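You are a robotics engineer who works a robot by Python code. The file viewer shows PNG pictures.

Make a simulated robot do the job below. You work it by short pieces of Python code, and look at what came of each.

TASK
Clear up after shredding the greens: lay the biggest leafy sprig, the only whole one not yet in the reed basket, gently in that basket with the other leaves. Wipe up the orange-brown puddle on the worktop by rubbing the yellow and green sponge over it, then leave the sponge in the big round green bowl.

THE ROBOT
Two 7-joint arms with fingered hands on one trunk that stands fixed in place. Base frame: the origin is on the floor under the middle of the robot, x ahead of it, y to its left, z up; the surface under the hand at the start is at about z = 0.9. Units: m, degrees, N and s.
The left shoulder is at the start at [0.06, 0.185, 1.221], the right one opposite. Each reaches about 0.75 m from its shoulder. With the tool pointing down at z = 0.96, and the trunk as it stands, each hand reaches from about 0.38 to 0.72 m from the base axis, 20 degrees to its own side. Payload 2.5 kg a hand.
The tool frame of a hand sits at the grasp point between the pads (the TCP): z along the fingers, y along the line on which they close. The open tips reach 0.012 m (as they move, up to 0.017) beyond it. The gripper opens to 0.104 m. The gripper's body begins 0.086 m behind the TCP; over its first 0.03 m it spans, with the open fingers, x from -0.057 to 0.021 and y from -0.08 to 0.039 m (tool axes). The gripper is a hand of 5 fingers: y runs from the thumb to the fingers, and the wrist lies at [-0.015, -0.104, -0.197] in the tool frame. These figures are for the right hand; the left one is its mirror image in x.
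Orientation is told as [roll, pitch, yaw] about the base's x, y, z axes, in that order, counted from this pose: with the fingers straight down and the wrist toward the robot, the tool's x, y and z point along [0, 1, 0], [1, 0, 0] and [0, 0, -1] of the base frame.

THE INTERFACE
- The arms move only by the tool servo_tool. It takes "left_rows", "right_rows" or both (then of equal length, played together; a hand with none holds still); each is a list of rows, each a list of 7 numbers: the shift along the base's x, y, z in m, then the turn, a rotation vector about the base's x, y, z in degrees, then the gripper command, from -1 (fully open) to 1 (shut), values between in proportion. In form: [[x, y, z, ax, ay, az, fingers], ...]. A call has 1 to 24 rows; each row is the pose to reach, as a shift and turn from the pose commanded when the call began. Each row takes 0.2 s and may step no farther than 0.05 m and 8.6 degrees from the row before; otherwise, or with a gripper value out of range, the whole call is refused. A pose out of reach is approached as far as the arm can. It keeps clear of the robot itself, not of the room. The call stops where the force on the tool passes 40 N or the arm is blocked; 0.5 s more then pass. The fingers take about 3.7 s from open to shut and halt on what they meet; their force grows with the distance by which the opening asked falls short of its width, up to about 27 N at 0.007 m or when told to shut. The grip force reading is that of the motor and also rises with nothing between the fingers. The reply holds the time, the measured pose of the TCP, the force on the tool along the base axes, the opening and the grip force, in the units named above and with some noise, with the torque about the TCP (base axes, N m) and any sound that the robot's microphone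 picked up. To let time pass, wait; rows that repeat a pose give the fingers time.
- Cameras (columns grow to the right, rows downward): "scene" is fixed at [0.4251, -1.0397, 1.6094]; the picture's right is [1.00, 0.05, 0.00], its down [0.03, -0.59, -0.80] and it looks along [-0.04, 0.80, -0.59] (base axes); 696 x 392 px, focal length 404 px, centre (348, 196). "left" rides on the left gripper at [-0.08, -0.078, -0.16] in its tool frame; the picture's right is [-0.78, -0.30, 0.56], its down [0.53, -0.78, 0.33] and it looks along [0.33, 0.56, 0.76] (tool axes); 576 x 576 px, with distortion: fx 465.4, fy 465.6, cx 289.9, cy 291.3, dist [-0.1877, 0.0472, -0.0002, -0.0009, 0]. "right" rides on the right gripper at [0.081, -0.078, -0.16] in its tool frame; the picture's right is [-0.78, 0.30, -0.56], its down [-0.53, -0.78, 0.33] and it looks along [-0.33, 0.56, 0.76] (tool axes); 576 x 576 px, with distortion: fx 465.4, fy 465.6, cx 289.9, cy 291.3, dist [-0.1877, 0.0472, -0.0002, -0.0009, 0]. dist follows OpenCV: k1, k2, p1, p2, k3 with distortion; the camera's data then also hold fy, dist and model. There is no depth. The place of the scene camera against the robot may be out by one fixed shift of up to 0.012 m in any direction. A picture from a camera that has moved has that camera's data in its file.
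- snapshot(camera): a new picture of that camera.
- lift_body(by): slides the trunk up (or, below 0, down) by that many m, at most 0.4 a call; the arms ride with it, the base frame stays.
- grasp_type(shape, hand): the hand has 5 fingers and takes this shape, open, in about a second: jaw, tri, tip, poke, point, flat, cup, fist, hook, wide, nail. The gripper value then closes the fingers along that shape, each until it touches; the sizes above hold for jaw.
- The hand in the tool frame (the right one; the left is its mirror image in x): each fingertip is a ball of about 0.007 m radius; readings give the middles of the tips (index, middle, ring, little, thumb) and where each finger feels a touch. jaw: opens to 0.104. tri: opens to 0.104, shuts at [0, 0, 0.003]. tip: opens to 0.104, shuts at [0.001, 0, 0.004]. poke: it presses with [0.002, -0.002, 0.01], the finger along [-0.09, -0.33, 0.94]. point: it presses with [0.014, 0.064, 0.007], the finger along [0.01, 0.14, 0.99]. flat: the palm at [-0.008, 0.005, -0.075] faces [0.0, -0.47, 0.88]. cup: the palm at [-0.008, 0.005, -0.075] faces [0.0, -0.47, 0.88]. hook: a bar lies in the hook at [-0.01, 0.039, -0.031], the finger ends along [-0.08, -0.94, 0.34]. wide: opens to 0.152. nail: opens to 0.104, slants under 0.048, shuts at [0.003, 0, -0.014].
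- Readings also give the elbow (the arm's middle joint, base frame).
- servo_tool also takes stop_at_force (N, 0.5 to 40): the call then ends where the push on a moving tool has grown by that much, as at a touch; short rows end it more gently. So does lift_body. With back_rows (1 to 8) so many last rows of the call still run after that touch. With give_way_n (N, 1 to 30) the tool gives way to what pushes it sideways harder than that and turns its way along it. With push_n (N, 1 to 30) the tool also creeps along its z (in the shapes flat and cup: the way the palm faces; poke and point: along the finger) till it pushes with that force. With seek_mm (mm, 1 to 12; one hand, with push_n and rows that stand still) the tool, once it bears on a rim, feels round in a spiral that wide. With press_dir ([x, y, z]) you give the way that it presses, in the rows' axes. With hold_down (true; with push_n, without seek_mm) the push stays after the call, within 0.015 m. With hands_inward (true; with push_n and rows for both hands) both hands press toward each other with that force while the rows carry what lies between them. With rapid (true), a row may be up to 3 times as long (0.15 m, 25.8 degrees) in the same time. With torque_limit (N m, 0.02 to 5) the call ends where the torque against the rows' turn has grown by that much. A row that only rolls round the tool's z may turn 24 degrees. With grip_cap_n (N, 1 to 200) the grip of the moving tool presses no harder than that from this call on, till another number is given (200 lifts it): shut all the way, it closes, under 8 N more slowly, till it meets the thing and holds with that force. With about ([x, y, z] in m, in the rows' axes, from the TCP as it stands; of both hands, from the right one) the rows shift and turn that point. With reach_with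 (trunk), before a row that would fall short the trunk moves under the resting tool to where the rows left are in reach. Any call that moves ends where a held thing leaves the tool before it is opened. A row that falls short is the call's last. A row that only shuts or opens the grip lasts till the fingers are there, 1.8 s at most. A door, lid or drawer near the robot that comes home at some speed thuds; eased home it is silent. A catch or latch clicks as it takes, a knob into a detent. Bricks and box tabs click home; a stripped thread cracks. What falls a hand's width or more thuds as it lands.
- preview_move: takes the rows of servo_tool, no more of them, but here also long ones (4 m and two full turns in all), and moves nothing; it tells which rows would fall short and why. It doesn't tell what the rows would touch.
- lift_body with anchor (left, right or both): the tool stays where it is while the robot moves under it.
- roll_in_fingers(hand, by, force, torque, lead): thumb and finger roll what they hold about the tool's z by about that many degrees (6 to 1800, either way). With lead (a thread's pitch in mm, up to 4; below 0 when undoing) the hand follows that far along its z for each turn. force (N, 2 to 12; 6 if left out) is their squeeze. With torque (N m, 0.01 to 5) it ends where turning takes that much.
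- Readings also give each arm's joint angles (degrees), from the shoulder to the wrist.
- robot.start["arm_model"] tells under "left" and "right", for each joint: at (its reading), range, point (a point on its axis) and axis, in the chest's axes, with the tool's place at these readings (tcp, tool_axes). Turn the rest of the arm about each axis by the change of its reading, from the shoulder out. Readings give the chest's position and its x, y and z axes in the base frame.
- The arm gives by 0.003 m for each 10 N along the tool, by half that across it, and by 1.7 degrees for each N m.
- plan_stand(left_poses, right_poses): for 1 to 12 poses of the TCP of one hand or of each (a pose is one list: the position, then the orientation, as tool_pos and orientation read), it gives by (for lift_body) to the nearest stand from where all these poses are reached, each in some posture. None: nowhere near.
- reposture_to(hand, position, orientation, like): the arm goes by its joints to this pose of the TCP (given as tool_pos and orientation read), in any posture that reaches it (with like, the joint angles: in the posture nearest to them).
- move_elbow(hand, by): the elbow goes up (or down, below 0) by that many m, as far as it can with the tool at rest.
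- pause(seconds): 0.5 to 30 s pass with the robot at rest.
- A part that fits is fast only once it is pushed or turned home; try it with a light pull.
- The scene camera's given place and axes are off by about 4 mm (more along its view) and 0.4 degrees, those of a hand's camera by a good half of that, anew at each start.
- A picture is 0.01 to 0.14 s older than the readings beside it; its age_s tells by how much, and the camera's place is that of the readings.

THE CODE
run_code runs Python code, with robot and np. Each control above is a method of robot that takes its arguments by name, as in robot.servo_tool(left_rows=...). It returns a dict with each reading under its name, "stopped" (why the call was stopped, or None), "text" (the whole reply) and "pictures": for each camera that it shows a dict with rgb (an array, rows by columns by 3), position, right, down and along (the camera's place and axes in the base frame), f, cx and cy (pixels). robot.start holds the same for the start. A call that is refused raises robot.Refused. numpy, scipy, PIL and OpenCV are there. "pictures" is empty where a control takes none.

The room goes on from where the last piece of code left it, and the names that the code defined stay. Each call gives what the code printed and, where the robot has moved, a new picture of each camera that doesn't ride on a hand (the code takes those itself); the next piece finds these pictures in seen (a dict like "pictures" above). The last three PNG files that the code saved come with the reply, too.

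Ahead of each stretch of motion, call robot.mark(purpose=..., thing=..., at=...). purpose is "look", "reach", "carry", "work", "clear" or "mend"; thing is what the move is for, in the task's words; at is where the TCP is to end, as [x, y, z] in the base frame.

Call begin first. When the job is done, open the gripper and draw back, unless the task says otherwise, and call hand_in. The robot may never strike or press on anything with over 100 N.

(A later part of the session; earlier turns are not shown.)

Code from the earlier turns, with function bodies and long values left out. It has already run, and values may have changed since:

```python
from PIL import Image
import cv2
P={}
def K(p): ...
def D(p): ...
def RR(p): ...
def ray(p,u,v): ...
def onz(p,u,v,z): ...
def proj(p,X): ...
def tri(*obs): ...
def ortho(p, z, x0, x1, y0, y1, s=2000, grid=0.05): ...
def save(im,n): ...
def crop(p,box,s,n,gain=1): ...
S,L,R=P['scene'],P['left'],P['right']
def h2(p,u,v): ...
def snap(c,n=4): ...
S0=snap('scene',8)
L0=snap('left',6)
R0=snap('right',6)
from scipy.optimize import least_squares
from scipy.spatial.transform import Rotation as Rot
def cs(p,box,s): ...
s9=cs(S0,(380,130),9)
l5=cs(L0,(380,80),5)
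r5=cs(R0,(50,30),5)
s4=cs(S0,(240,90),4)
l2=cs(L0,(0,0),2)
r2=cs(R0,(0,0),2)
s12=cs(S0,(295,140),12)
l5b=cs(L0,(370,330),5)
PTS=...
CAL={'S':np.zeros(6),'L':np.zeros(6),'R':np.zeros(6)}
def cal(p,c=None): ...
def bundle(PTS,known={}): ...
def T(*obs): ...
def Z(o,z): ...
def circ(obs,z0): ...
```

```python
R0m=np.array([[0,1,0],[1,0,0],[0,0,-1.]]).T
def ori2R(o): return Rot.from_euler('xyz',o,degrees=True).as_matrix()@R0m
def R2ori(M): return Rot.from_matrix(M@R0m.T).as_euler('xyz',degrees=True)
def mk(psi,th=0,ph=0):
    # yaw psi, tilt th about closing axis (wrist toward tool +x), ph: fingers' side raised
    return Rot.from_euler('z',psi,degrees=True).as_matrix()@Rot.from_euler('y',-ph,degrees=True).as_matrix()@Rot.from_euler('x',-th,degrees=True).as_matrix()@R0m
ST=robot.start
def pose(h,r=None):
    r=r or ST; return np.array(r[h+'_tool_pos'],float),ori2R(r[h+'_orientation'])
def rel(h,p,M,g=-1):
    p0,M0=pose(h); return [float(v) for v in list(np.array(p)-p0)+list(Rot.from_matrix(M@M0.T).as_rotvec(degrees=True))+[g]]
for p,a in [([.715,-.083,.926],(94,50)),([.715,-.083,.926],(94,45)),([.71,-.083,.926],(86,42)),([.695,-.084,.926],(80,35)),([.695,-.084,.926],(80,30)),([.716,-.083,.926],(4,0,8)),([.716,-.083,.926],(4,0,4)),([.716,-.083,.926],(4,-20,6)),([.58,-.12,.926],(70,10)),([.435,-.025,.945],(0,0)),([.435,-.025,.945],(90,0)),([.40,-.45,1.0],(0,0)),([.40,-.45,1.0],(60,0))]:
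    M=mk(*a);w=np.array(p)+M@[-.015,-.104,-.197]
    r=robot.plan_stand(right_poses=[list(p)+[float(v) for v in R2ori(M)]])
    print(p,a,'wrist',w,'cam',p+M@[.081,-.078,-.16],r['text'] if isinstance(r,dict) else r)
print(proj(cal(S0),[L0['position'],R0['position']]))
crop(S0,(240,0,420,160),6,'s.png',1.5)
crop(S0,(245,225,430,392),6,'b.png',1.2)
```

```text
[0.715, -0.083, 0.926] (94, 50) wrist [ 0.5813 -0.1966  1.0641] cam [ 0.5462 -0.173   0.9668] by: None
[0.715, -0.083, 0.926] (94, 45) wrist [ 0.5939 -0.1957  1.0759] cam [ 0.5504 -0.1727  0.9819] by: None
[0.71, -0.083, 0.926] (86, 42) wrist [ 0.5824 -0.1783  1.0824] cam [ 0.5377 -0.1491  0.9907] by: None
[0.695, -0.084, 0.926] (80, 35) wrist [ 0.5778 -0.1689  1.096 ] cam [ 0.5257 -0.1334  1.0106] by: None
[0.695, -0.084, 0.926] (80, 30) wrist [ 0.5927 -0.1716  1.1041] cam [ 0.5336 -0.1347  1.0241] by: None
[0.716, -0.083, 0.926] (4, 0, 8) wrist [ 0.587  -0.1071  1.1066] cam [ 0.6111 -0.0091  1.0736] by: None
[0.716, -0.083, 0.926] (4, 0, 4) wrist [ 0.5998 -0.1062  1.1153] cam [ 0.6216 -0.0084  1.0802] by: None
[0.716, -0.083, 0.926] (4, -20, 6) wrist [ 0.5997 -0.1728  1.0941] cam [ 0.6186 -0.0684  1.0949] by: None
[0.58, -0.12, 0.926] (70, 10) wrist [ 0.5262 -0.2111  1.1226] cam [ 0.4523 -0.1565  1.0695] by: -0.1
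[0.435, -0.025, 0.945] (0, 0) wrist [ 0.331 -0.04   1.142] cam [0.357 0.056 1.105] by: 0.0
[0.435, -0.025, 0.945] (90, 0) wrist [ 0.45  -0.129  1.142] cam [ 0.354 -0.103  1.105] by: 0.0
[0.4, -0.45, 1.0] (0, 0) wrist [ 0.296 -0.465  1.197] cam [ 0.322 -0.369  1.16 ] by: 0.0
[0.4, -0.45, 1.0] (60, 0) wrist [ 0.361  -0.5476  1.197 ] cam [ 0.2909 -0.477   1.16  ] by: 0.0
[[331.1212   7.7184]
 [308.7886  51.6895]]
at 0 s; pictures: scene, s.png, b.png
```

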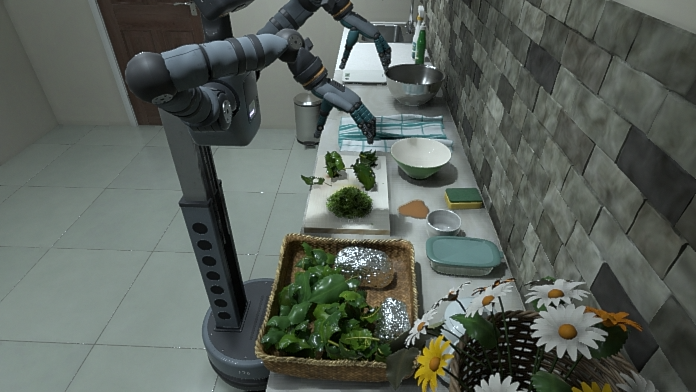

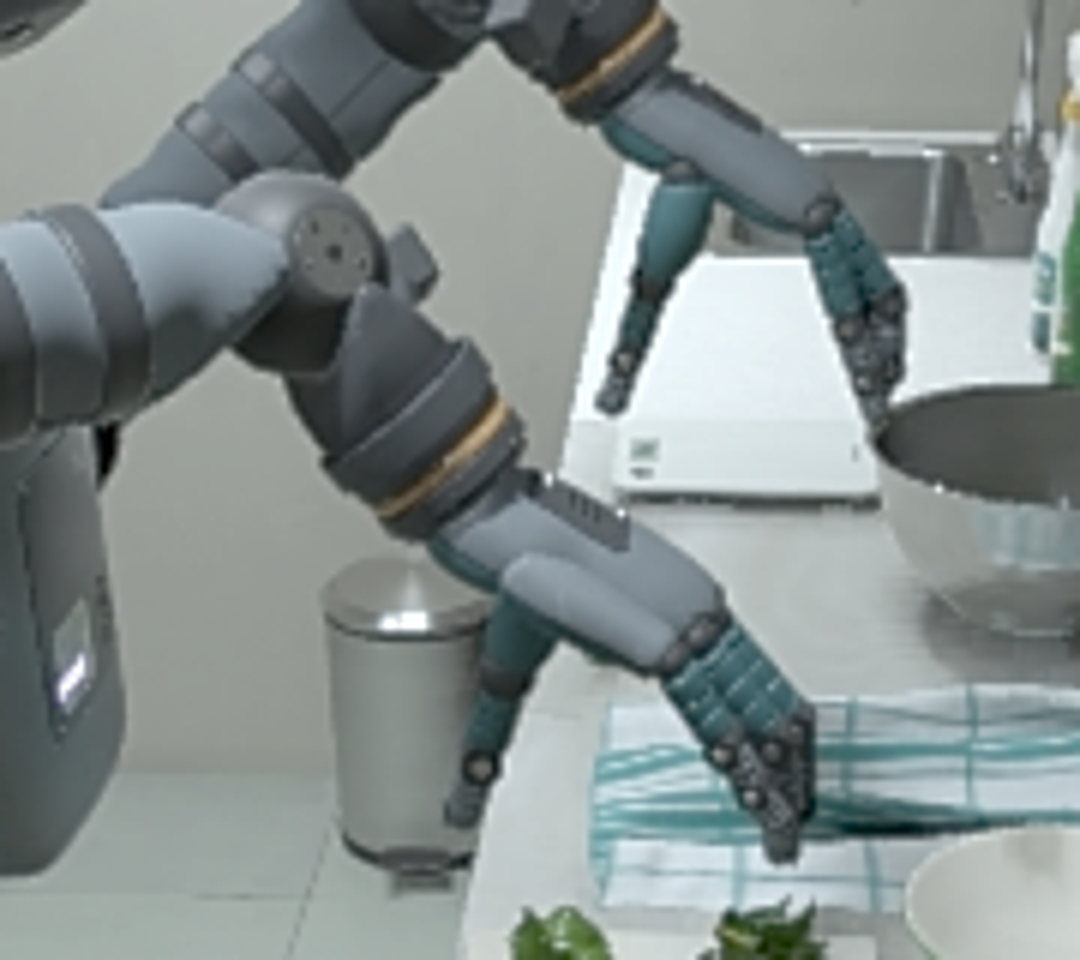

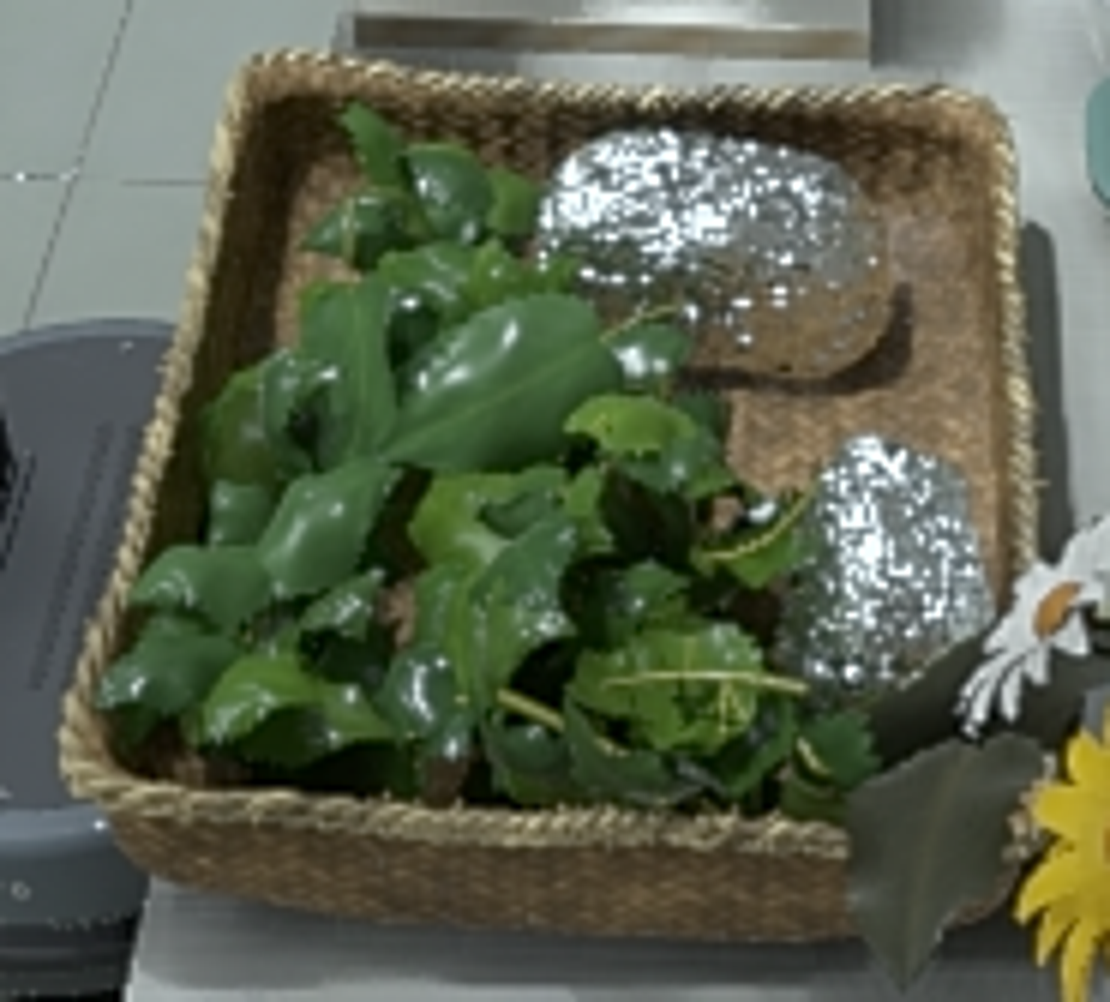

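```python
from scipy.spatial.transform import Slerp
from scipy.interpolate import PchipInterpolator
pR,MR=pose('right')
camR_t=MR.T@(R0['position']-pR); camR_M=RR(R0)@MR
def vcam(p,M):
    q=dict(R0);q['position']=np.array(p)+M@camR_t;q['right'],q['down'],q['along']=camR_M@M.T;return q
for p,a in [([.37,-.05,1.12],(30,)),([.36,-.07,1.12],(30,)),([.38,-.07,1.10],(30,))]:
    print(p,proj(vcam(p,mk(*a)),[[.435,-.025,.96],[.435,-.07,.94],[.335,.02,.97],[.30,.0,.95],[.31,.05,.99],[.45,.09,.95],[.28,-.05,.94]]).round().tolist())
def path(h,wps,g0,vmax=.035,wmax=6.5,n=None):
    p0,M0=pose(h)
    W=np.array([[0,0,0,0,0,0,g0]]+[rel(h,*w) for w in wps])
    d=np.maximum(np.linalg.norm(np.diff(W[:,:3],axis=0),axis=1)/vmax,np.linalg.norm(np.diff(W[:,3:6],axis=0),axis=1)/wmax)+1e-3
    s=np.r_[0,np.cumsum(d)]
    f=PchipInterpolator(s,W)
    if n is None: n=int(np.ceil(s[-1]))+2
    v=np.minimum(1,np.minimum(np.arange(1,n+1),np.arange(n,0,-1))/2.6)
    t=np.cumsum(v)/v.sum()*s[-1]
    rows=f(t);rows[:,6]=np.clip(rows[:,6],-1,1)
    return rows.tolist()
def show(r,h='right'):
    print('stopped',r['stopped'],'clock',r['clock'])
    for k in r:
        if k.startswith(h) or k in('chest position',) or 'sound' in k: print(' ',k,r[k])
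def go(**kw):
    global ST
    r=robot.servo_tool(**kw);ST=r;return r
rr=path('right',[([.37,-.07,1.11],mk(30),-1)],-1,n=9)
lr=path('left',[([.40,.28,1.26],mk(0),-1)],-1,n=9)
print(np.array(rr),np.array(lr))
print(robot.preview_move(left_rows=lr,right_rows=rr)['text'])
for x in [.70,.69,.68,.67,.66]:
    M=mk(80,40);p=[x,-.084,.926]
    print(x,np.array(p)+M@[-.015,-.104,-.197],robot.plan_stand(right_poses=[p+[float(v) for v in R2ori(M)]])['text'])
print(robot.preview_move(right_rows=[rel('right',[.70,-.084,1.05],mk(80,40))])['text'])
print(robot.preview_move(right_rows=[rel('right',[.74,-.084,1.05],mk(80,40))])['text'])
```

```text
[0.37, -0.05, 1.12] [[208.0, 346.0], [227.0, 399.0], [61.0, 355.0], [25.0, 414.0], [3.0, 323.0], [144.0, 219.0], [38.0, 498.0]]
[0.36, -0.07, 1.12] [[204.0, 318.0], [223.0, 372.0], [60.0, 321.0], [23.0, 379.0], [3.0, 287.0], [142.0, 195.0], [35.0, 463.0]]
[0.38, -0.07, 1.1] [[194.0, 322.0], [215.0, 380.0], [35.0, 326.0], [-4.0, 390.0], [-29.0, 289.0], [129.0, 190.0], [9.0, 481.0]]
[[-0.0006  0.0087 -0.0044 -0.0089 -0.0079  1.5842 -1.    ]
 [-0.0019  0.0262 -0.0132 -0.0267 -0.0237  4.7527 -1.    ]
 [-0.0035  0.0489 -0.0247 -0.0499 -0.0442  8.8716 -1.    ]
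 [-0.0051  0.0716 -0.0362 -0.0731 -0.0647 12.9906 -1.    ]
 [-0.0067  0.0942 -0.0476 -0.0963 -0.0852 17.1096 -1.    ]
 [-0.0083  0.1169 -0.0591 -0.1195 -0.1057 21.2285 -1.    ]
 [-0.0099  0.1396 -0.0706 -0.1426 -0.1263 25.3475 -1.    ]
 [-0.0112  0.1571 -0.0794 -0.1605 -0.142  28.5159 -1.    ]
 [-0.0118  0.1658 -0.0838 -0.1694 -0.1499 30.1001 -1.    ]] [[-0.0012  0.0127  0.0001  0.     -0.0053 -0.0053 -1.    ]
 [-0.0036  0.0382  0.0003  0.     -0.0158 -0.0158 -1.    ]
 [-0.0066  0.0713  0.0005  0.     -0.0295 -0.0295 -1.    ]
 [-0.0097  0.1044  0.0007  0.     -0.0432 -0.0432 -1.    ]
 [-0.0128  0.1376  0.001   0.     -0.0568 -0.0568 -1.    ]
 [-0.0159  0.1707  0.0012  0.0001 -0.0705 -0.0705 -1.    ]
 [-0.0189  0.2038  0.0014  0.0001 -0.0842 -0.0842 -1.    ]
 [-0.0213  0.2293  0.0016  0.0001 -0.0947 -0.0947 -1.    ]
 [-0.0225  0.242   0.0017  0.0001 -0.1    -0.1    -1.    ]]
every row is in reach
left fingertips at the last pose, as now bent (base frame): [[0.456, 0.276, 1.258], [0.457, 0.293, 1.257], [0.458, 0.31, 1.261], [0.455, 0.325, 1.28], [0.339, 0.282, 1.258]]
right fingertips at the last pose, as now bent (base frame): [[0.416, -0.034, 1.107], [0.425, -0.048, 1.106], [0.434, -0.063, 1.111], [0.439, -0.077, 1.13], [0.317, -0.098, 1.108]]
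0.7 [ 0.5686 -0.1664  1.0866] by: None
0.69 [ 0.5586 -0.1664  1.0866] by: -0.1
0.68 [ 0.5486 -0.1664  1.0866] by: -0.1
0.67 [ 0.5386 -0.1664  1.0866] by: -0.1
0.66 [ 0.5286 -0.1664  1.0866] by: -0.1
right hand would fall short: row 1 (row 1: joint 1, 2 at its end (1 is at the shoulder); short by 0.089 m and 20.0 degrees; another posture of the arm reaches the last pose; with reach_with the robot looks for a place from which the rows are in reach)
right fingertips at the last pose, as now bent (base frame): [[0.706, -0.024, 1.044], [0.72, -0.026, 1.054], [0.73, -0.028, 1.068], [0.729, -0.03, 1.093], [0.69, -0.14, 1.049]]
right hand would fall short: row 1 (row 1: joint 1, 2 at its end (1 is at the shoulder); short by 0.126 m and 26.0 degrees; no clear posture reaches the last pose from here; with reach_with the robot looks for a place from which the rows are in reach)
right fingertips at the last pose, as now bent (base frame): [[0.746, -0.024, 1.044], [0.76, -0.026, 1.054], [0.77, -0.028, 1.068], [0.769, -0.03, 1.093], [0.73, -0.14, 1.049]]
at 0 s; pictures: scene
```

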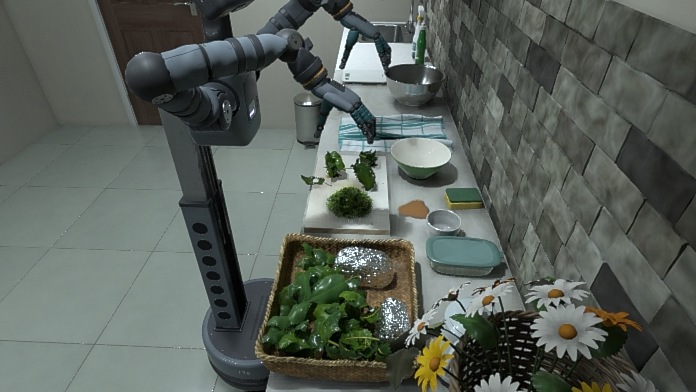

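```python
AM=robot.start['arm_model']
def fk(h,q,dz=0,st=None):
    st=st or ST
    m=AM[h];Rm=np.eye(3);t=np.zeros(3);pts=[]
    for i in range(7):
        a=np.array(m['axis'][i]);a=a/np.linalg.norm(a);p=np.array(m['point'][i])
        pts.append(Rm@p+t)
        Ri=Rot.from_rotvec(a*np.radians(q[i]-m['at'][i])).as_matrix()
        t=Rm@(p-Ri@p)+t;Rm=Rm@Ri
    C=np.array(st['chest axes']).T;c=np.array(st['chest position'])+[0,0,dz]
    return C@(Rm@m['tcp']+t)+c,C@Rm@np.array(m['tool_axes']).T,np.array(pts)@C.T+c
def ik(h,p,M,q0,dz=0,w=1e-5,ez=None):
    rg=np.array(AM[h]['range']);q0=np.clip(q0,rg[:,0]+.1,rg[:,1]-.1)
    def f(q):
        P_,M_,pts=fk(h,q,dz)
        return np.r_[P_-p,Rot.from_matrix(M_@M.T).as_rotvec()*.2,(q-q0)*w,0 if ez is None else (pts[3,2]-ez)*.03]
    s=least_squares(f,q0,bounds=(rg[:,0],rg[:,1]),x_scale=30)
    return s.x,np.linalg.norm(s.fun[:3]),np.degrees(np.linalg.norm(s.fun[3:6])/.2),fk(h,s.x,dz)[2]
q0=np.array(ST['right_joint angles']);print(fk('right',q0))
for j4 in [2,8,15,20,25,30,40]:
    q=q0.copy();q[3]=j4;pts=fk('right',q)[2];print(j4,np.linalg.norm(pts[5]-pts[1]))
np.set_printoptions(precision=3,suppress=True,linewidth=200)
for p,a,dz in [([.36,-.06,1.12],(30,),0),([.435,-.025,.945],(30,),0),([.48,-.46,.95],(30,),0),([.48,-.46,.95],(0,),0),([.58,-.12,.926],(65,10),-.1),([.69,-.084,.926],(85,45),-.1),([.60,.06,.96],(60,10),-.1)]:
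    print(p,a)
    for ez in [1.35,1.25,1.15,1.05]:
        q,e,ea,pts=ik('right',np.array(p),mk(*a),np.array([50,60,-20,80,60,-20,20.]),dz,ez=ez+dz)
        print('  ',q.round(),round(e,4),round(ea,1),pts[3])
q=q0
for p,a in [([.36,-.06,1.12],(30,)),([.435,-.025,1.05],(30,)),([.435,-.025,.945],(30,))]:
    q,e,ea,pts=ik('right',np.array(p),mk(*a),q);print(q.round(),e,pts[3])
```

```text
(array([ 0.3794, -0.2343,  1.1954]), array([[ 0.0013,  1.    ,  0.0039],
       [ 1.    , -0.0012,  0.0004],
       [ 0.0004,  0.0039, -1.    ]]), array([[ 0.0611, -0.1254,  1.2212],
       [ 0.0611, -0.1856,  1.2213],
       [ 0.0588, -0.2526,  1.2666],
       [ 0.0714, -0.4047,  1.38  ],
       [ 0.1429, -0.3626,  1.3931],
       [ 0.2742, -0.2493,  1.3922],
       [ 0.3075, -0.2493,  1.3484]]))
2 0.5256375463358427
8 0.526527991402908
15 0.5257443490957805
20 0.5239843586158979
25 0.5212277520155895
30 0.5174797886918913
40 0.507040277621593
[0.36, -0.06, 1.12] (30,)
   [ 130.   48. -108.  134.   86.  -60.   61.] 0.0 0.0 [ 0.215 -0.372  1.344]
   [ 96.  47. -70. 134.  78. -84.  57.] 0.0 0.0 [ 0.257 -0.371  1.248]
   [  69.   33.  -40.  134.   68. -109.   50.] 0.0 0.0 [ 0.285 -0.32   1.152]
   [  65.   28.  -35.  134.   65. -115.   47.] 0.0001 0.0 [ 0.289 -0.302  1.133]
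[0.435, -0.025, 0.945] (30,)
   [ 119.   16. -145.  115.   38.  -29.  105.] 0.0 0.0 [ 0.298 -0.248  1.336]
   [  98.   33. -117.  115.   48.  -48.   73.] 0.0 0.0 [ 0.296 -0.318  1.244]
   [ 70.  37. -85. 115.  44. -66.  53.] 0.0 0.0 [ 0.275 -0.334  1.147]
   [ 43.  28. -52. 115.  35. -82.  32.] 0.0 0.0 [ 0.238 -0.3    1.051]
[0.48, -0.46, 0.95] (30,)
   [ 110.   65. -147.   55.  161.  -47.  -74.] 0.0001 0.0 [ 0.184 -0.425  1.248]
   [  97.   70. -122.   55.  142.  -50.  -66.] 0.0 0.0 [ 0.171 -0.433  1.224]
   [ 46.  65. -35.  55.  97. -68. -54.] 0.0 0.0 [ 0.161 -0.426  1.148]
   [ 41.  40.  22.  55.  46. -94. -62.] 0.0 0.0 [ 0.209 -0.365  1.082]
[0.48, -0.46, 0.95] (0,)
   [ 120.   74. -147.   78.  109.  -28.   -7.] 0.0 0.0 [ 0.144 -0.442  1.25 ]
   [ 104.   78. -124.   78.  100.  -34.   -4.] 0.0 0.0 [ 0.135 -0.446  1.228]
   [ 30.  72. -27.  78.  77. -54.  -4.] 0.0 0.0 [ 0.122 -0.44   1.151]
   [ 24.  44.  15.  78.  47. -80. -20.] 0.0 0.0 [ 0.157 -0.378  1.057]
[0.58, -0.12, 0.926] (65, 10)
   [ 116.   24. -144.   68.  164.  -35.  -67.] 0.0 0.0 [ 0.294 -0.284  1.218]
   [  96.   35. -100.   68.  113.  -50.  -43.] 0.0 0.0 [ 0.292 -0.325  1.141]
   [ 70.  29. -50.  68.  77. -74. -40.] 0.0 0.0 [ 0.294 -0.304  1.05 ]
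   [ 57.   7.  -5.  68.  38. -97. -55.] 0.0 0.0 [ 0.298 -0.214  0.993]
[0.69, -0.084, 0.926] (85, 45)
   [  99.   18. -127.   50.  164.  -23. -111.] 0.0001 0.0 [ 0.321 -0.256  1.15 ]
   [  93.   22. -110.   50.  136.  -26.  -97.] 0.0 0.0 [ 0.319 -0.268  1.127]
   [ 71.  19. -55.  49.  79. -47. -86.] 0.0 0.0 [ 0.311 -0.258  1.048]
   [ 61.   2.  -7.  50.  41. -65. -98.] 0.0001 0.0 [ 0.307 -0.193  1.007]
[0.6, 0.06, 0.96] (60, 10)
   [ 112.   -5. -140.   46.  158.  -38.  -38.] 0.0001 0.0 [ 0.314 -0.147  1.208]
   [ 94.   3. -90.  46.  96. -55. -21.] 0.0 0.0 [ 0.331 -0.18   1.142]
   [ 73. -10. -27.  46.  37. -79. -33.] 0.0 0.0 [ 0.319 -0.13   1.063]
   [ 71. -17. -10.  46.  20. -83. -39.] 0.0002 0.0 [ 0.311 -0.104  1.056]
[-23. 146.  42. 134.  96. -35.  60.] 2.042100641185258e-06 [ 0.164 -0.326  1.429]
[-60. 147.  61. 117.  73. -47.  64.] 4.513355283167255e-06 [ 0.271 -0.318  1.33 ]
[-66. 147.  45. 119.  43. -33.  85.] 0.026059119331323113 [ 0.281 -0.321  1.304]
at 0 s; pictures: none, as the robot has not moved
```

```python
print(robot.preview_move(right_rows=[rel('right',[.36,-.06,1.12],mk(30)),rel('right',[.435,-.025,1.03],mk(30)),rel('right',[.435,-.025,.945],mk(30))])['text'])
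pg=np.array([.365,-.065,1.125]);Mg=mk(30)
for ez in [1.25,1.2]:
    q1,e,ea,pts=ik('right',pg,Mg,np.array([90,47,-70,130,78,-84,57.]),ez=ez);print(q1)
    for t in np.linspace(0,1,9):
        p,M,pts=fk('right',q0+(q1-q0)*t);print(round(t,2),p,R2ori(M).round(),'elb',pts[3],'wr',pts[5],'cam',p+M@camR_t)
```

```text
right hand would fall short: row 3 (row 3: joint 1, 2 at its end (1 is at the shoulder); short by 0.075 m and 0.0 degrees; another posture of the arm reaches the last pose; with reach_with the robot looks for a place from which the rows are in reach)
right fingertips at the last pose, as now bent (base frame): [[0.481, 0.011, 0.942], [0.49, -0.003, 0.941], [0.499, -0.018, 0.946], [0.504, -0.032, 0.965], [0.382, -0.053, 0.943]]
[ 96.411  48.047 -70.056 132.296  79.575 -84.014  55.202]
0.0 [ 0.379 -0.234  1.195] [ 0. -0. -0.] elb [ 0.071 -0.405  1.38 ] wr [ 0.274 -0.249  1.392] cam [ 0.301 -0.153  1.354]
0.12 [ 0.373 -0.265  1.187] [ 6. -1. -6.] elb [ 0.051 -0.429  1.339] wr [ 0.262 -0.291  1.38 ] cam [ 0.298 -0.194  1.353]
0.25 [ 0.37  -0.272  1.17 ] [13. -0. -8.] elb [ 0.048 -0.446  1.293] wr [ 0.258 -0.316  1.358] cam [ 0.297 -0.217  1.343]
0.38 [ 0.373 -0.256  1.152] [18.  1. -6.] elb [ 0.063 -0.455  1.251] wr [ 0.263 -0.321  1.336] cam [ 0.3   -0.22   1.329]
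0.5 [ 0.377 -0.223  1.138] [21.  1. -1.] elb [ 0.093 -0.454  1.218] wr [ 0.276 -0.306  1.319] cam [ 0.303 -0.203  1.318]
0.62 [ 0.38  -0.179  1.131] [21.  1.  6.] elb [ 0.134 -0.446  1.2  ] wr [ 0.289 -0.275  1.311] cam [ 0.304 -0.169  1.311]
0.75 [ 0.378 -0.133  1.129] [18.  0. 14.] elb [ 0.178 -0.429  1.2  ] wr [ 0.297 -0.232  1.312] cam [ 0.296 -0.125  1.306]
0.88 [ 0.372 -0.093  1.127] [11. -0. 23.] elb [ 0.221 -0.404  1.217] wr [ 0.295 -0.181  1.318] cam [ 0.28  -0.077  1.299]
1.0 [ 0.365 -0.065  1.125] [-0.  0. 30.] elb [ 0.254 -0.374  1.25 ] wr [ 0.282 -0.13   1.322] cam [ 0.256 -0.033  1.284]
[ 81.336  42.266 -53.148 132.296  74.755 -96.374  52.392]
0.0 [ 0.379 -0.234  1.195] [ 0. -0. -0.] elb [ 0.071 -0.405  1.38 ] wr [ 0.274 -0.249  1.392] cam [ 0.301 -0.153  1.354]
0.12 [ 0.372 -0.265  1.184] [ 5. -0. -5.] elb [ 0.055 -0.431  1.336] wr [ 0.264 -0.289  1.379] cam [ 0.299 -0.192  1.35 ]
0.25 [ 0.368 -0.274  1.165] [11.  1. -7.] elb [ 0.054 -0.448  1.289] wr [ 0.261 -0.312  1.358] cam [ 0.298 -0.214  1.337]
0.38 [ 0.368 -0.261  1.144] [15.  2. -5.] elb [ 0.07  -0.455  1.244] wr [ 0.266 -0.318  1.335] cam [ 0.301 -0.217  1.322]
0.5 [ 0.372 -0.232  1.128] [18.  3. -1.] elb [ 0.1   -0.453  1.207] wr [ 0.277 -0.305  1.317] cam [ 0.304 -0.202  1.308]
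0.62 [ 0.376 -0.192  1.119] [18.  3.  6.] elb [ 0.141 -0.441  1.182] wr [ 0.29  -0.276  1.308] cam [ 0.305 -0.17   1.3  ]
0.75 [ 0.377 -0.147  1.117] [15.  2. 14.] elb [ 0.187 -0.42   1.173] wr [ 0.298 -0.234  1.308] cam [ 0.299 -0.128  1.295]
0.88 [ 0.373 -0.103  1.12 ] [ 9.  1. 22.] elb [ 0.232 -0.391  1.179] wr [ 0.296 -0.184  1.314] cam [ 0.282 -0.08   1.292]
1.0 [ 0.365 -0.065  1.125] [ 0. -0. 30.] elb [ 0.271 -0.355  1.201] wr [ 0.282 -0.13   1.322] cam [ 0.256 -0.033  1.284]
at 0 s; pictures: scene
```

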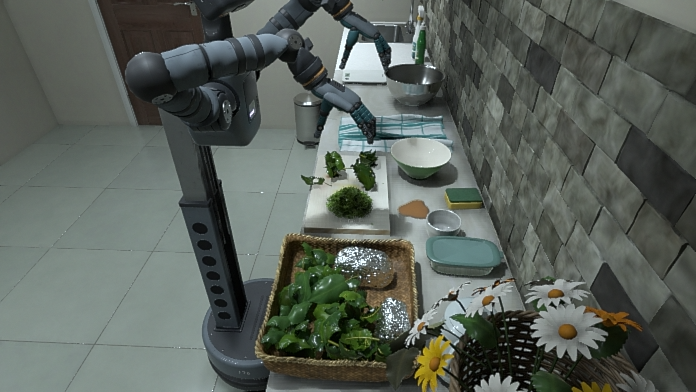

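```python
robot.mark(purpose="clear",thing="room above the sprig and the green bowl",at=[.40,.28,1.26])
r=go(left_rows=lr);print(r['stopped'],r['left_tool_pos'],r['left_elbow'])
robot.mark(purpose="reach",thing="biggest leafy sprig",at=pg.tolist())
r=robot.reposture_to(hand='right',position=pg.tolist(),orientation=[0,0,30],like=[90,46,-63,132,78,-89,54]);ST=r;show(r)
R1=snap('right');R1['name']='R'
crop(R1,(0,0,576,576),2,'r.png')
crop(R1,(0,110,320,530),3,'r2.png',1.3)
```

```text
None [0.3987, 0.2817, 1.261] [0.1448, 0.4298, 1.2957]
stopped None clock 6.8
  right_tool_pos [0.3648, -0.0651, 1.1253]
  right_orientation [0.0, 0.2, 30.1]
  right_ft_force [0.1, 0.1, -0.7]
  right_torque [-0.01, 0.01, -0.02]
  right_gripper_width 0.1036
  right_grip_force 0.0
  right_shape jaw
  right_fingertips [[0.0061, 0.0582, 0.0034], [-0.0109, 0.0585, 0.0039], [-0.0285, 0.0592, 0.0004], [-0.0426, 0.0568, -0.0188], [0.0008, -0.0591, 0.0023]]
  right_joint angles [88.7, 46.1, -61.0, 132.7, 77.9, -90.2, 53.9]
  right_elbow [0.2602, -0.3669, 1.2253]
  chest position [0.0031, 0.0014, 1.2206]
at 7 s; pictures: scene, r.png, r2.png
```

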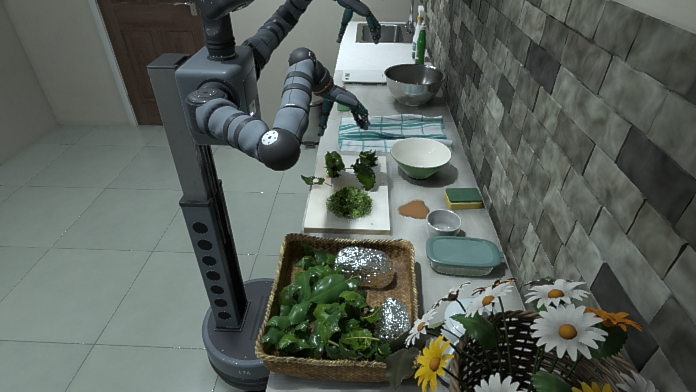

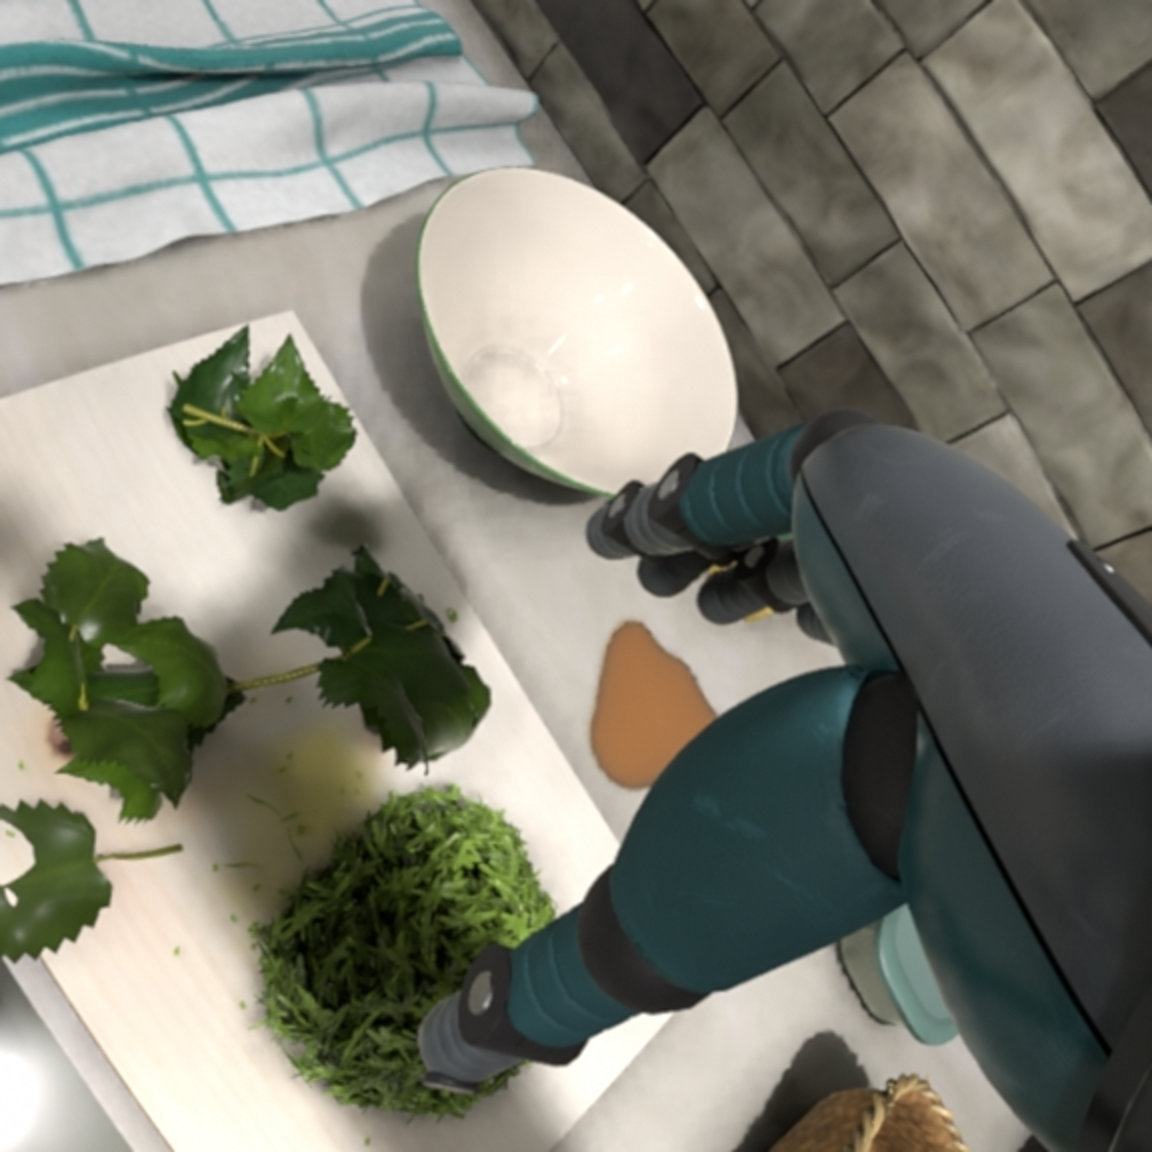

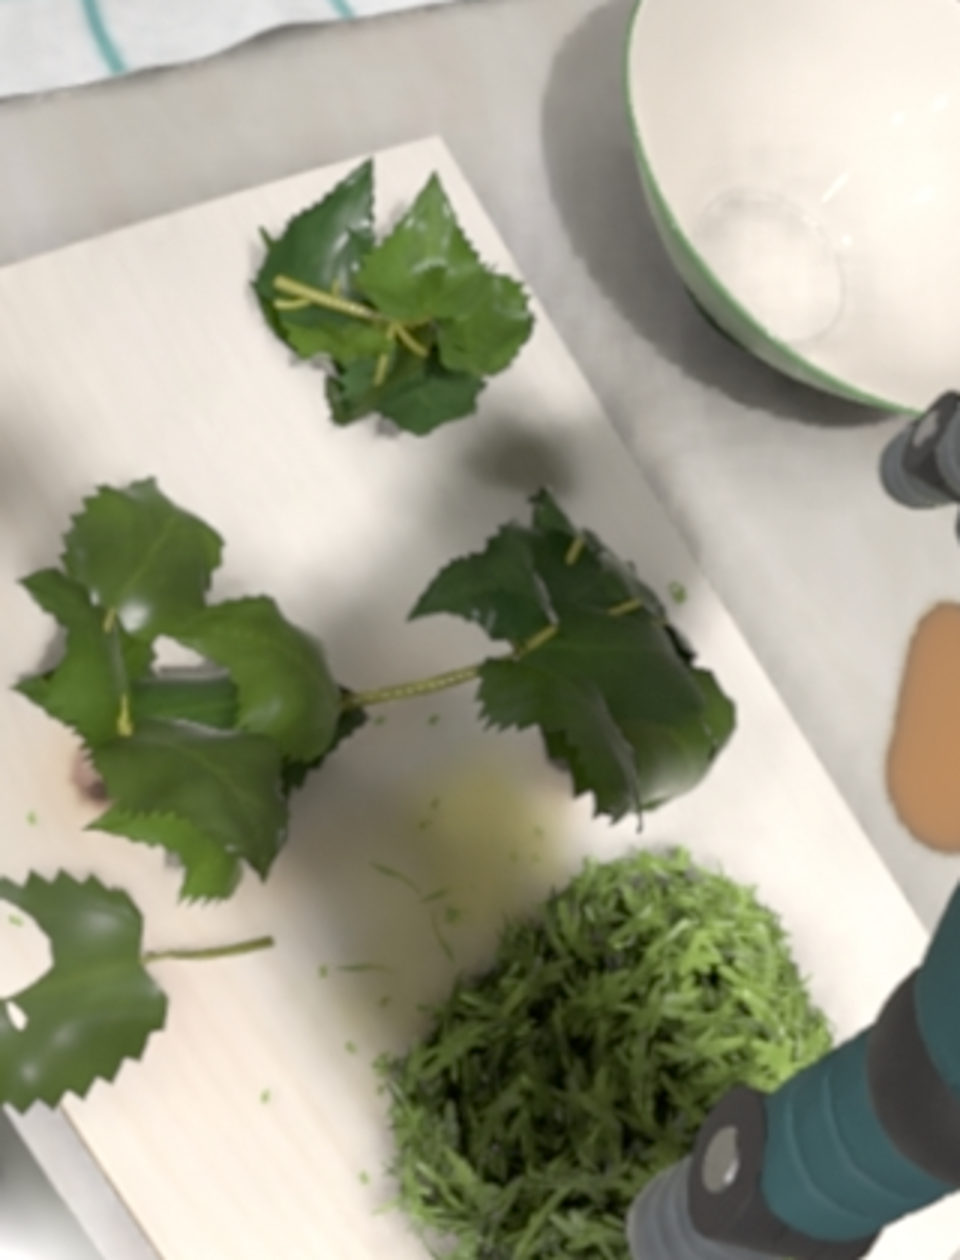

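```python
S1=snap('scene',8);S1['name']='S'
crop(R1,(0,255,260,425),6,'r2.png',1.6)
crop(L0,(466,335,576,560),6,'l.png',1.8)
crop(S1,(315,143,385,198),20,'s.png',1.7)
```

```text
at 7 s; pictures: r2.png, l.png, s.png
```

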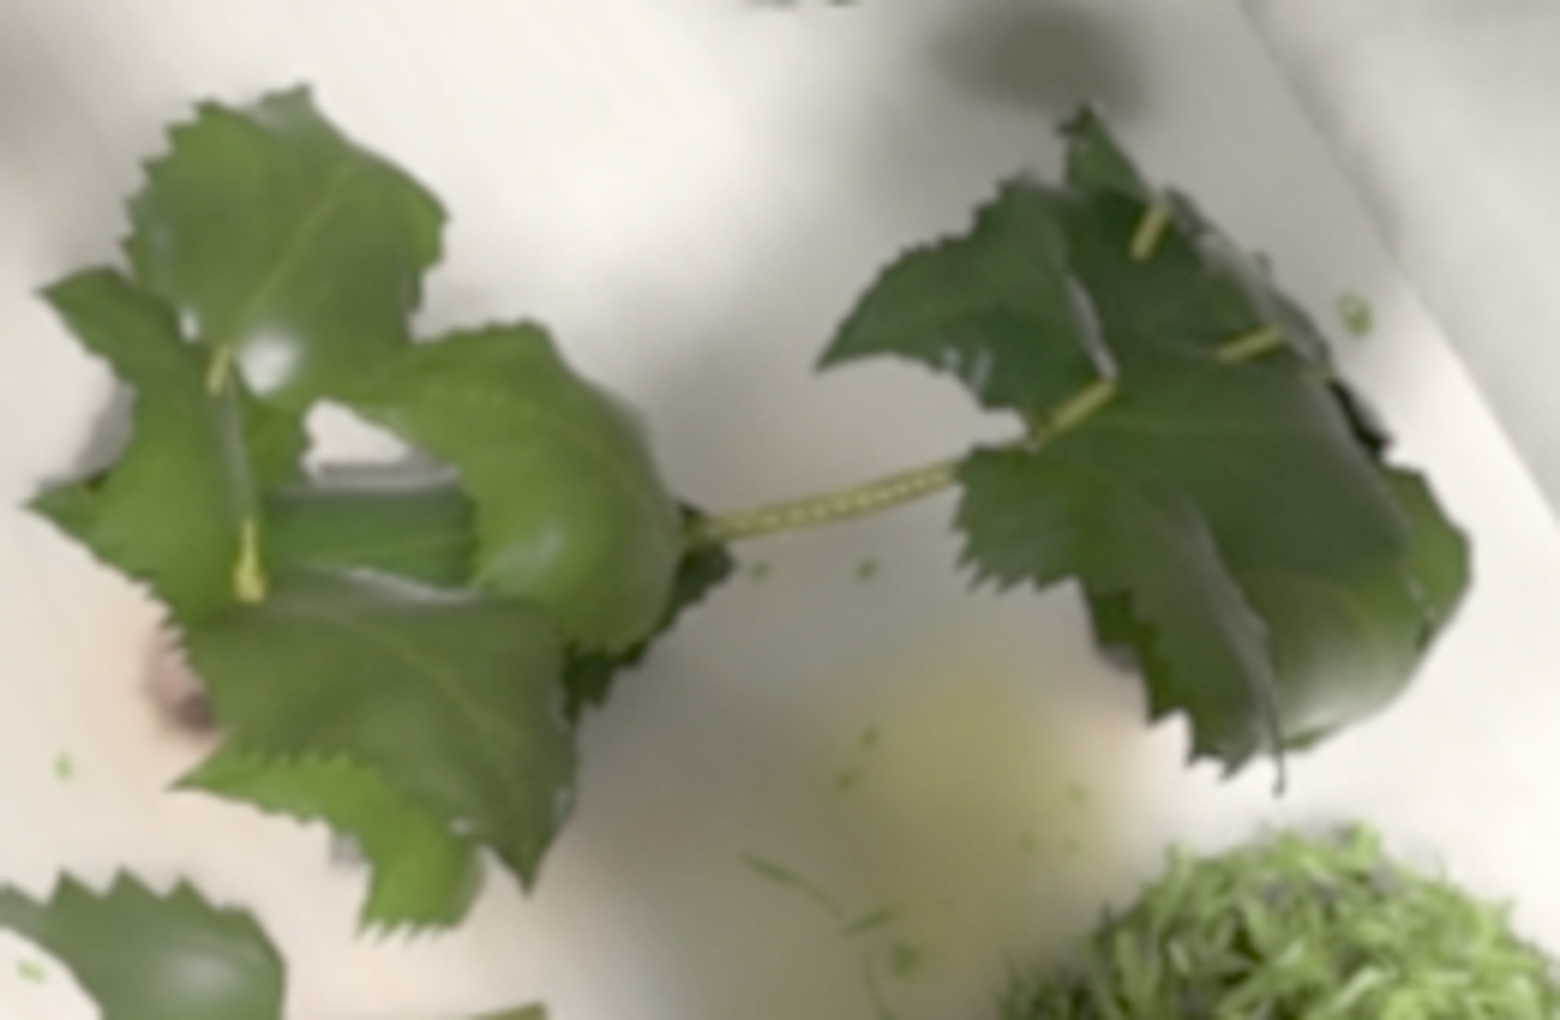

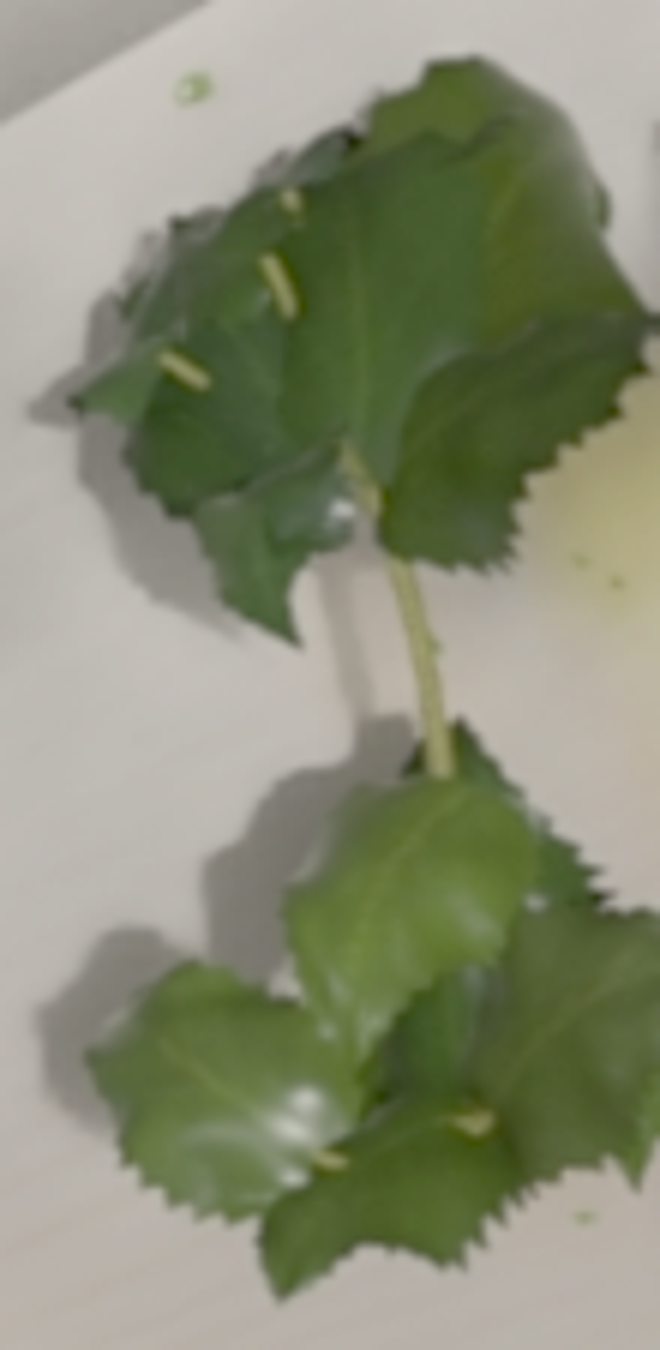

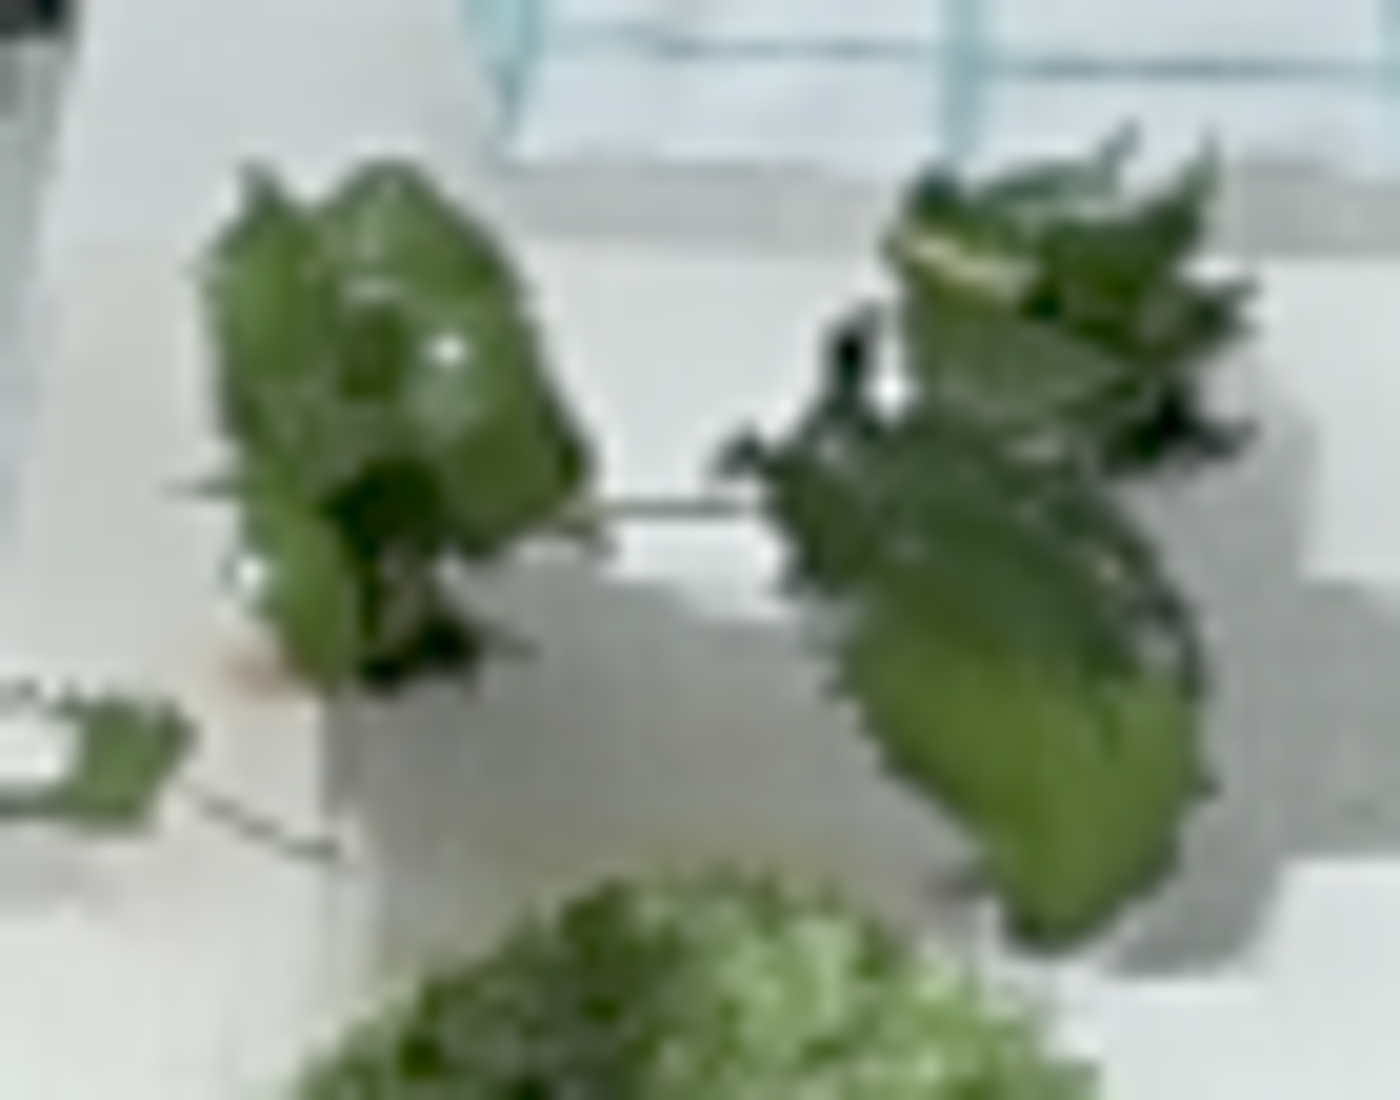

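```python
a6=cs(R1,(0,255),6);l6=cs(L0,(466,335),6);s20=cs(S1,(315,143),20);a3=cs(R1,(0,110),3);a2=cs(R1,(0,0),2)
PTS['bfl'][0].append(a3(440,134))
PTS['c1'][0].append(a6(1354,314))
PTS['c3']=([a6(759,571),l6(434,646)],['board'])
PTS['c4']=([a6(64,766),l6(584,1217)],['board'])
PTS['c5']=([a2(367,1141),r2(56,912)],['board'])
PTS['c6']=([a6(869,737),l6(617,582)],['board'])
del PTS['c3'],PTS['c6']
PTS['Atip']=([a6(815,373),l6(300,646)],[])
PTS['Ap1']=([a6(1150,230),l6(185,370)],[])
PTS['Ap2']=([a6(1250,345),l6(280,286)],[])
PTS['Ap3']=([a6(1325,372),l6(291,200),s20(1105,565)],[])
PTS['Atip2']=([a6(1088,100),l6(68,402)],[])
PTS['Btip']=([a6(35,293),l6(281,1301),s20(250,165)],[])
PTS['Bp1']=([a6(221,368),l6(330,1160)],[])
PTS['Bp2']=([a6(250,587),l6(482,1122)],[])
PTS['Btip3']=([a6(305,85),l6(86,1056)],[])
PTS['Btip4']=([a6(172,786),l6(640,1190),s20(168,490)],[])
PTS['Ctip1']=([a3(372,156),l5b(62,564),s20(1138,120)],[])
PTS['Ctip2']=([a3(436,170),l5b(78,482),s20(1215,125)],[])
PTS['Cst']=([a3(277,281),l5b(243,694)],[])
PTS['Bdark']=([a6(737,568),l6(460,716),s20(612,548)],[])
PTS['Astem']=([a6(1112,385),l6(345,445)],[])
XS=bundle(PTS)
# stem line
def plane(o1,o2):
    o,d1=ray(cal(o1[0]),o1[1],o1[2]);_,d2=ray(cal(o2[0]),o2[1],o2[2]);n=np.cross(d1,d2);return o,n/np.linalg.norm(n)
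def hit(ob,pl):
    o,d=ray(cal(ob[0]),ob[1],ob[2]);return o+d*((pl[0]-o)@pl[1])/(d@pl[1])
pl=plane(s20(600,510),s20(760,505))
for ob in [a6(685,535),a6(820,508),a6(958,472),l6(441,775),l6(425,665),l6(400,562)]: print(hit(ob,pl))
print('A spike',T(a6(1280,795),s20(825,685)),T(a6(1470,560),l6(470,58),s20(1060,950)))
print('B rt',T(a6(528,890),s20(430,420)),T(a6(410,935),s20(320,690)))
```

```text
cost 24.56117009779739 planes {'top': np.float64(0.9068), 'board': np.float64(0.923), 'sp': np.float64(0.9351), 'wall': np.float64(0.7848)} -0.004783971871366626 [0.004 0.003 0.003 0.005 0.015]
S [ 0.004 -0.005 -0.007] [-0.249 -0.024  0.197]
L [0.    0.004 0.   ] [ 0.024 -0.036 -0.031]
R [ 0.001 -0.     0.   ] [ 0.238 -0.077  0.043]
W1 [ 0.785 -0.038  0.943] [0.1, 0.2, 0.5]
W2 [ 0.784 -0.132  0.945] [0.4, 0.5, 0.4]
W3 [ 0.784 -0.132  0.907] [0.5, 1.0, 1.9]
W4 [ 0.784 -0.231  0.907] [0.6, 0.9]
snr [ 0.674 -0.117  0.935] [1.1, 0.9, 0.3]
snl [ 0.668 -0.055  0.935] [0.4, 0.6, 0.2]
sfl [ 0.762 -0.048  0.935] [0.7, 0.3, 0.3]
sfr [ 0.767 -0.111  0.935] [0.6, 0.6, 0.6]
bfl [0.5   0.141 0.923] [0.2, 0.1, 0.1]
bfr [ 0.501 -0.234  0.923] [0.2, 1.0]
bnr [ 0.274 -0.237  0.923] [0.1, 0.2]
c1 [ 0.488 -0.023  0.923] [0.4, 0.4, 0.2]
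c2 [ 0.453 -0.216  0.923] [0.1, 0.2]
pt [ 0.618 -0.161  0.906] [0.6, 0.6]
c4 [0.3   0.009 0.923] [0.0, 0.1]
c5 [ 0.33  -0.178  0.923] [0.2, 0.2]
Atip [0.393 0.003 0.961] [0.2, 0.3]
Ap1 [ 0.435 -0.002  0.976] [0.0, 0.0]
Ap2 [ 0.44  -0.021  0.974] [0.1, 0.2]
Ap3 [ 0.451 -0.029  0.969] [0.5, 0.8, 1.5]
Atip2 [0.441 0.017 0.969] [0.3, 0.4]
Btip [0.312 0.043 0.994] [0.1, 0.2, 0.6]
Bp1 [0.326 0.029 0.988] [0.1, 0.1]
Bp2 [0.321 0.011 0.968] [0.1, 0.2]
Btip3 [0.352 0.057 0.974] [0.0, 0.0]
Btip4 [ 0.304 -0.004  0.964] [0.3, 0.4, 0.2]
Ctip1 [0.451 0.122 0.962] [0.2, 0.4, 0.5]
Ctip2 [0.463 0.11  0.968] [0.2, 0.3, 0.4]
Cst [0.413 0.1   0.952] [0.2, 0.3]
Bdark [ 0.373 -0.013  0.958] [0.5, 0.6, 0.6]
Astem [ 0.412 -0.018  0.991] [0.4, 0.4]
[ 0.368 -0.007  0.963]
[ 0.382 -0.012  0.968]
[ 0.398 -0.017  0.972]
[ 0.367 -0.006  0.963]
[ 0.382 -0.012  0.968]
[ 0.396 -0.016  0.971]
A spike (array([ 0.408, -0.071,  0.976]), array([0.001, 0.001])) (array([ 0.458, -0.066,  0.938]), array([0.013, 0.006, 0.019]))
B rt (array([ 0.336, -0.031,  0.989]), array([0.011, 0.011])) (array([ 0.325, -0.029,  0.943]), array([0.004, 0.004]))
at 7 s; pictures: none, as the robot has not moved
```

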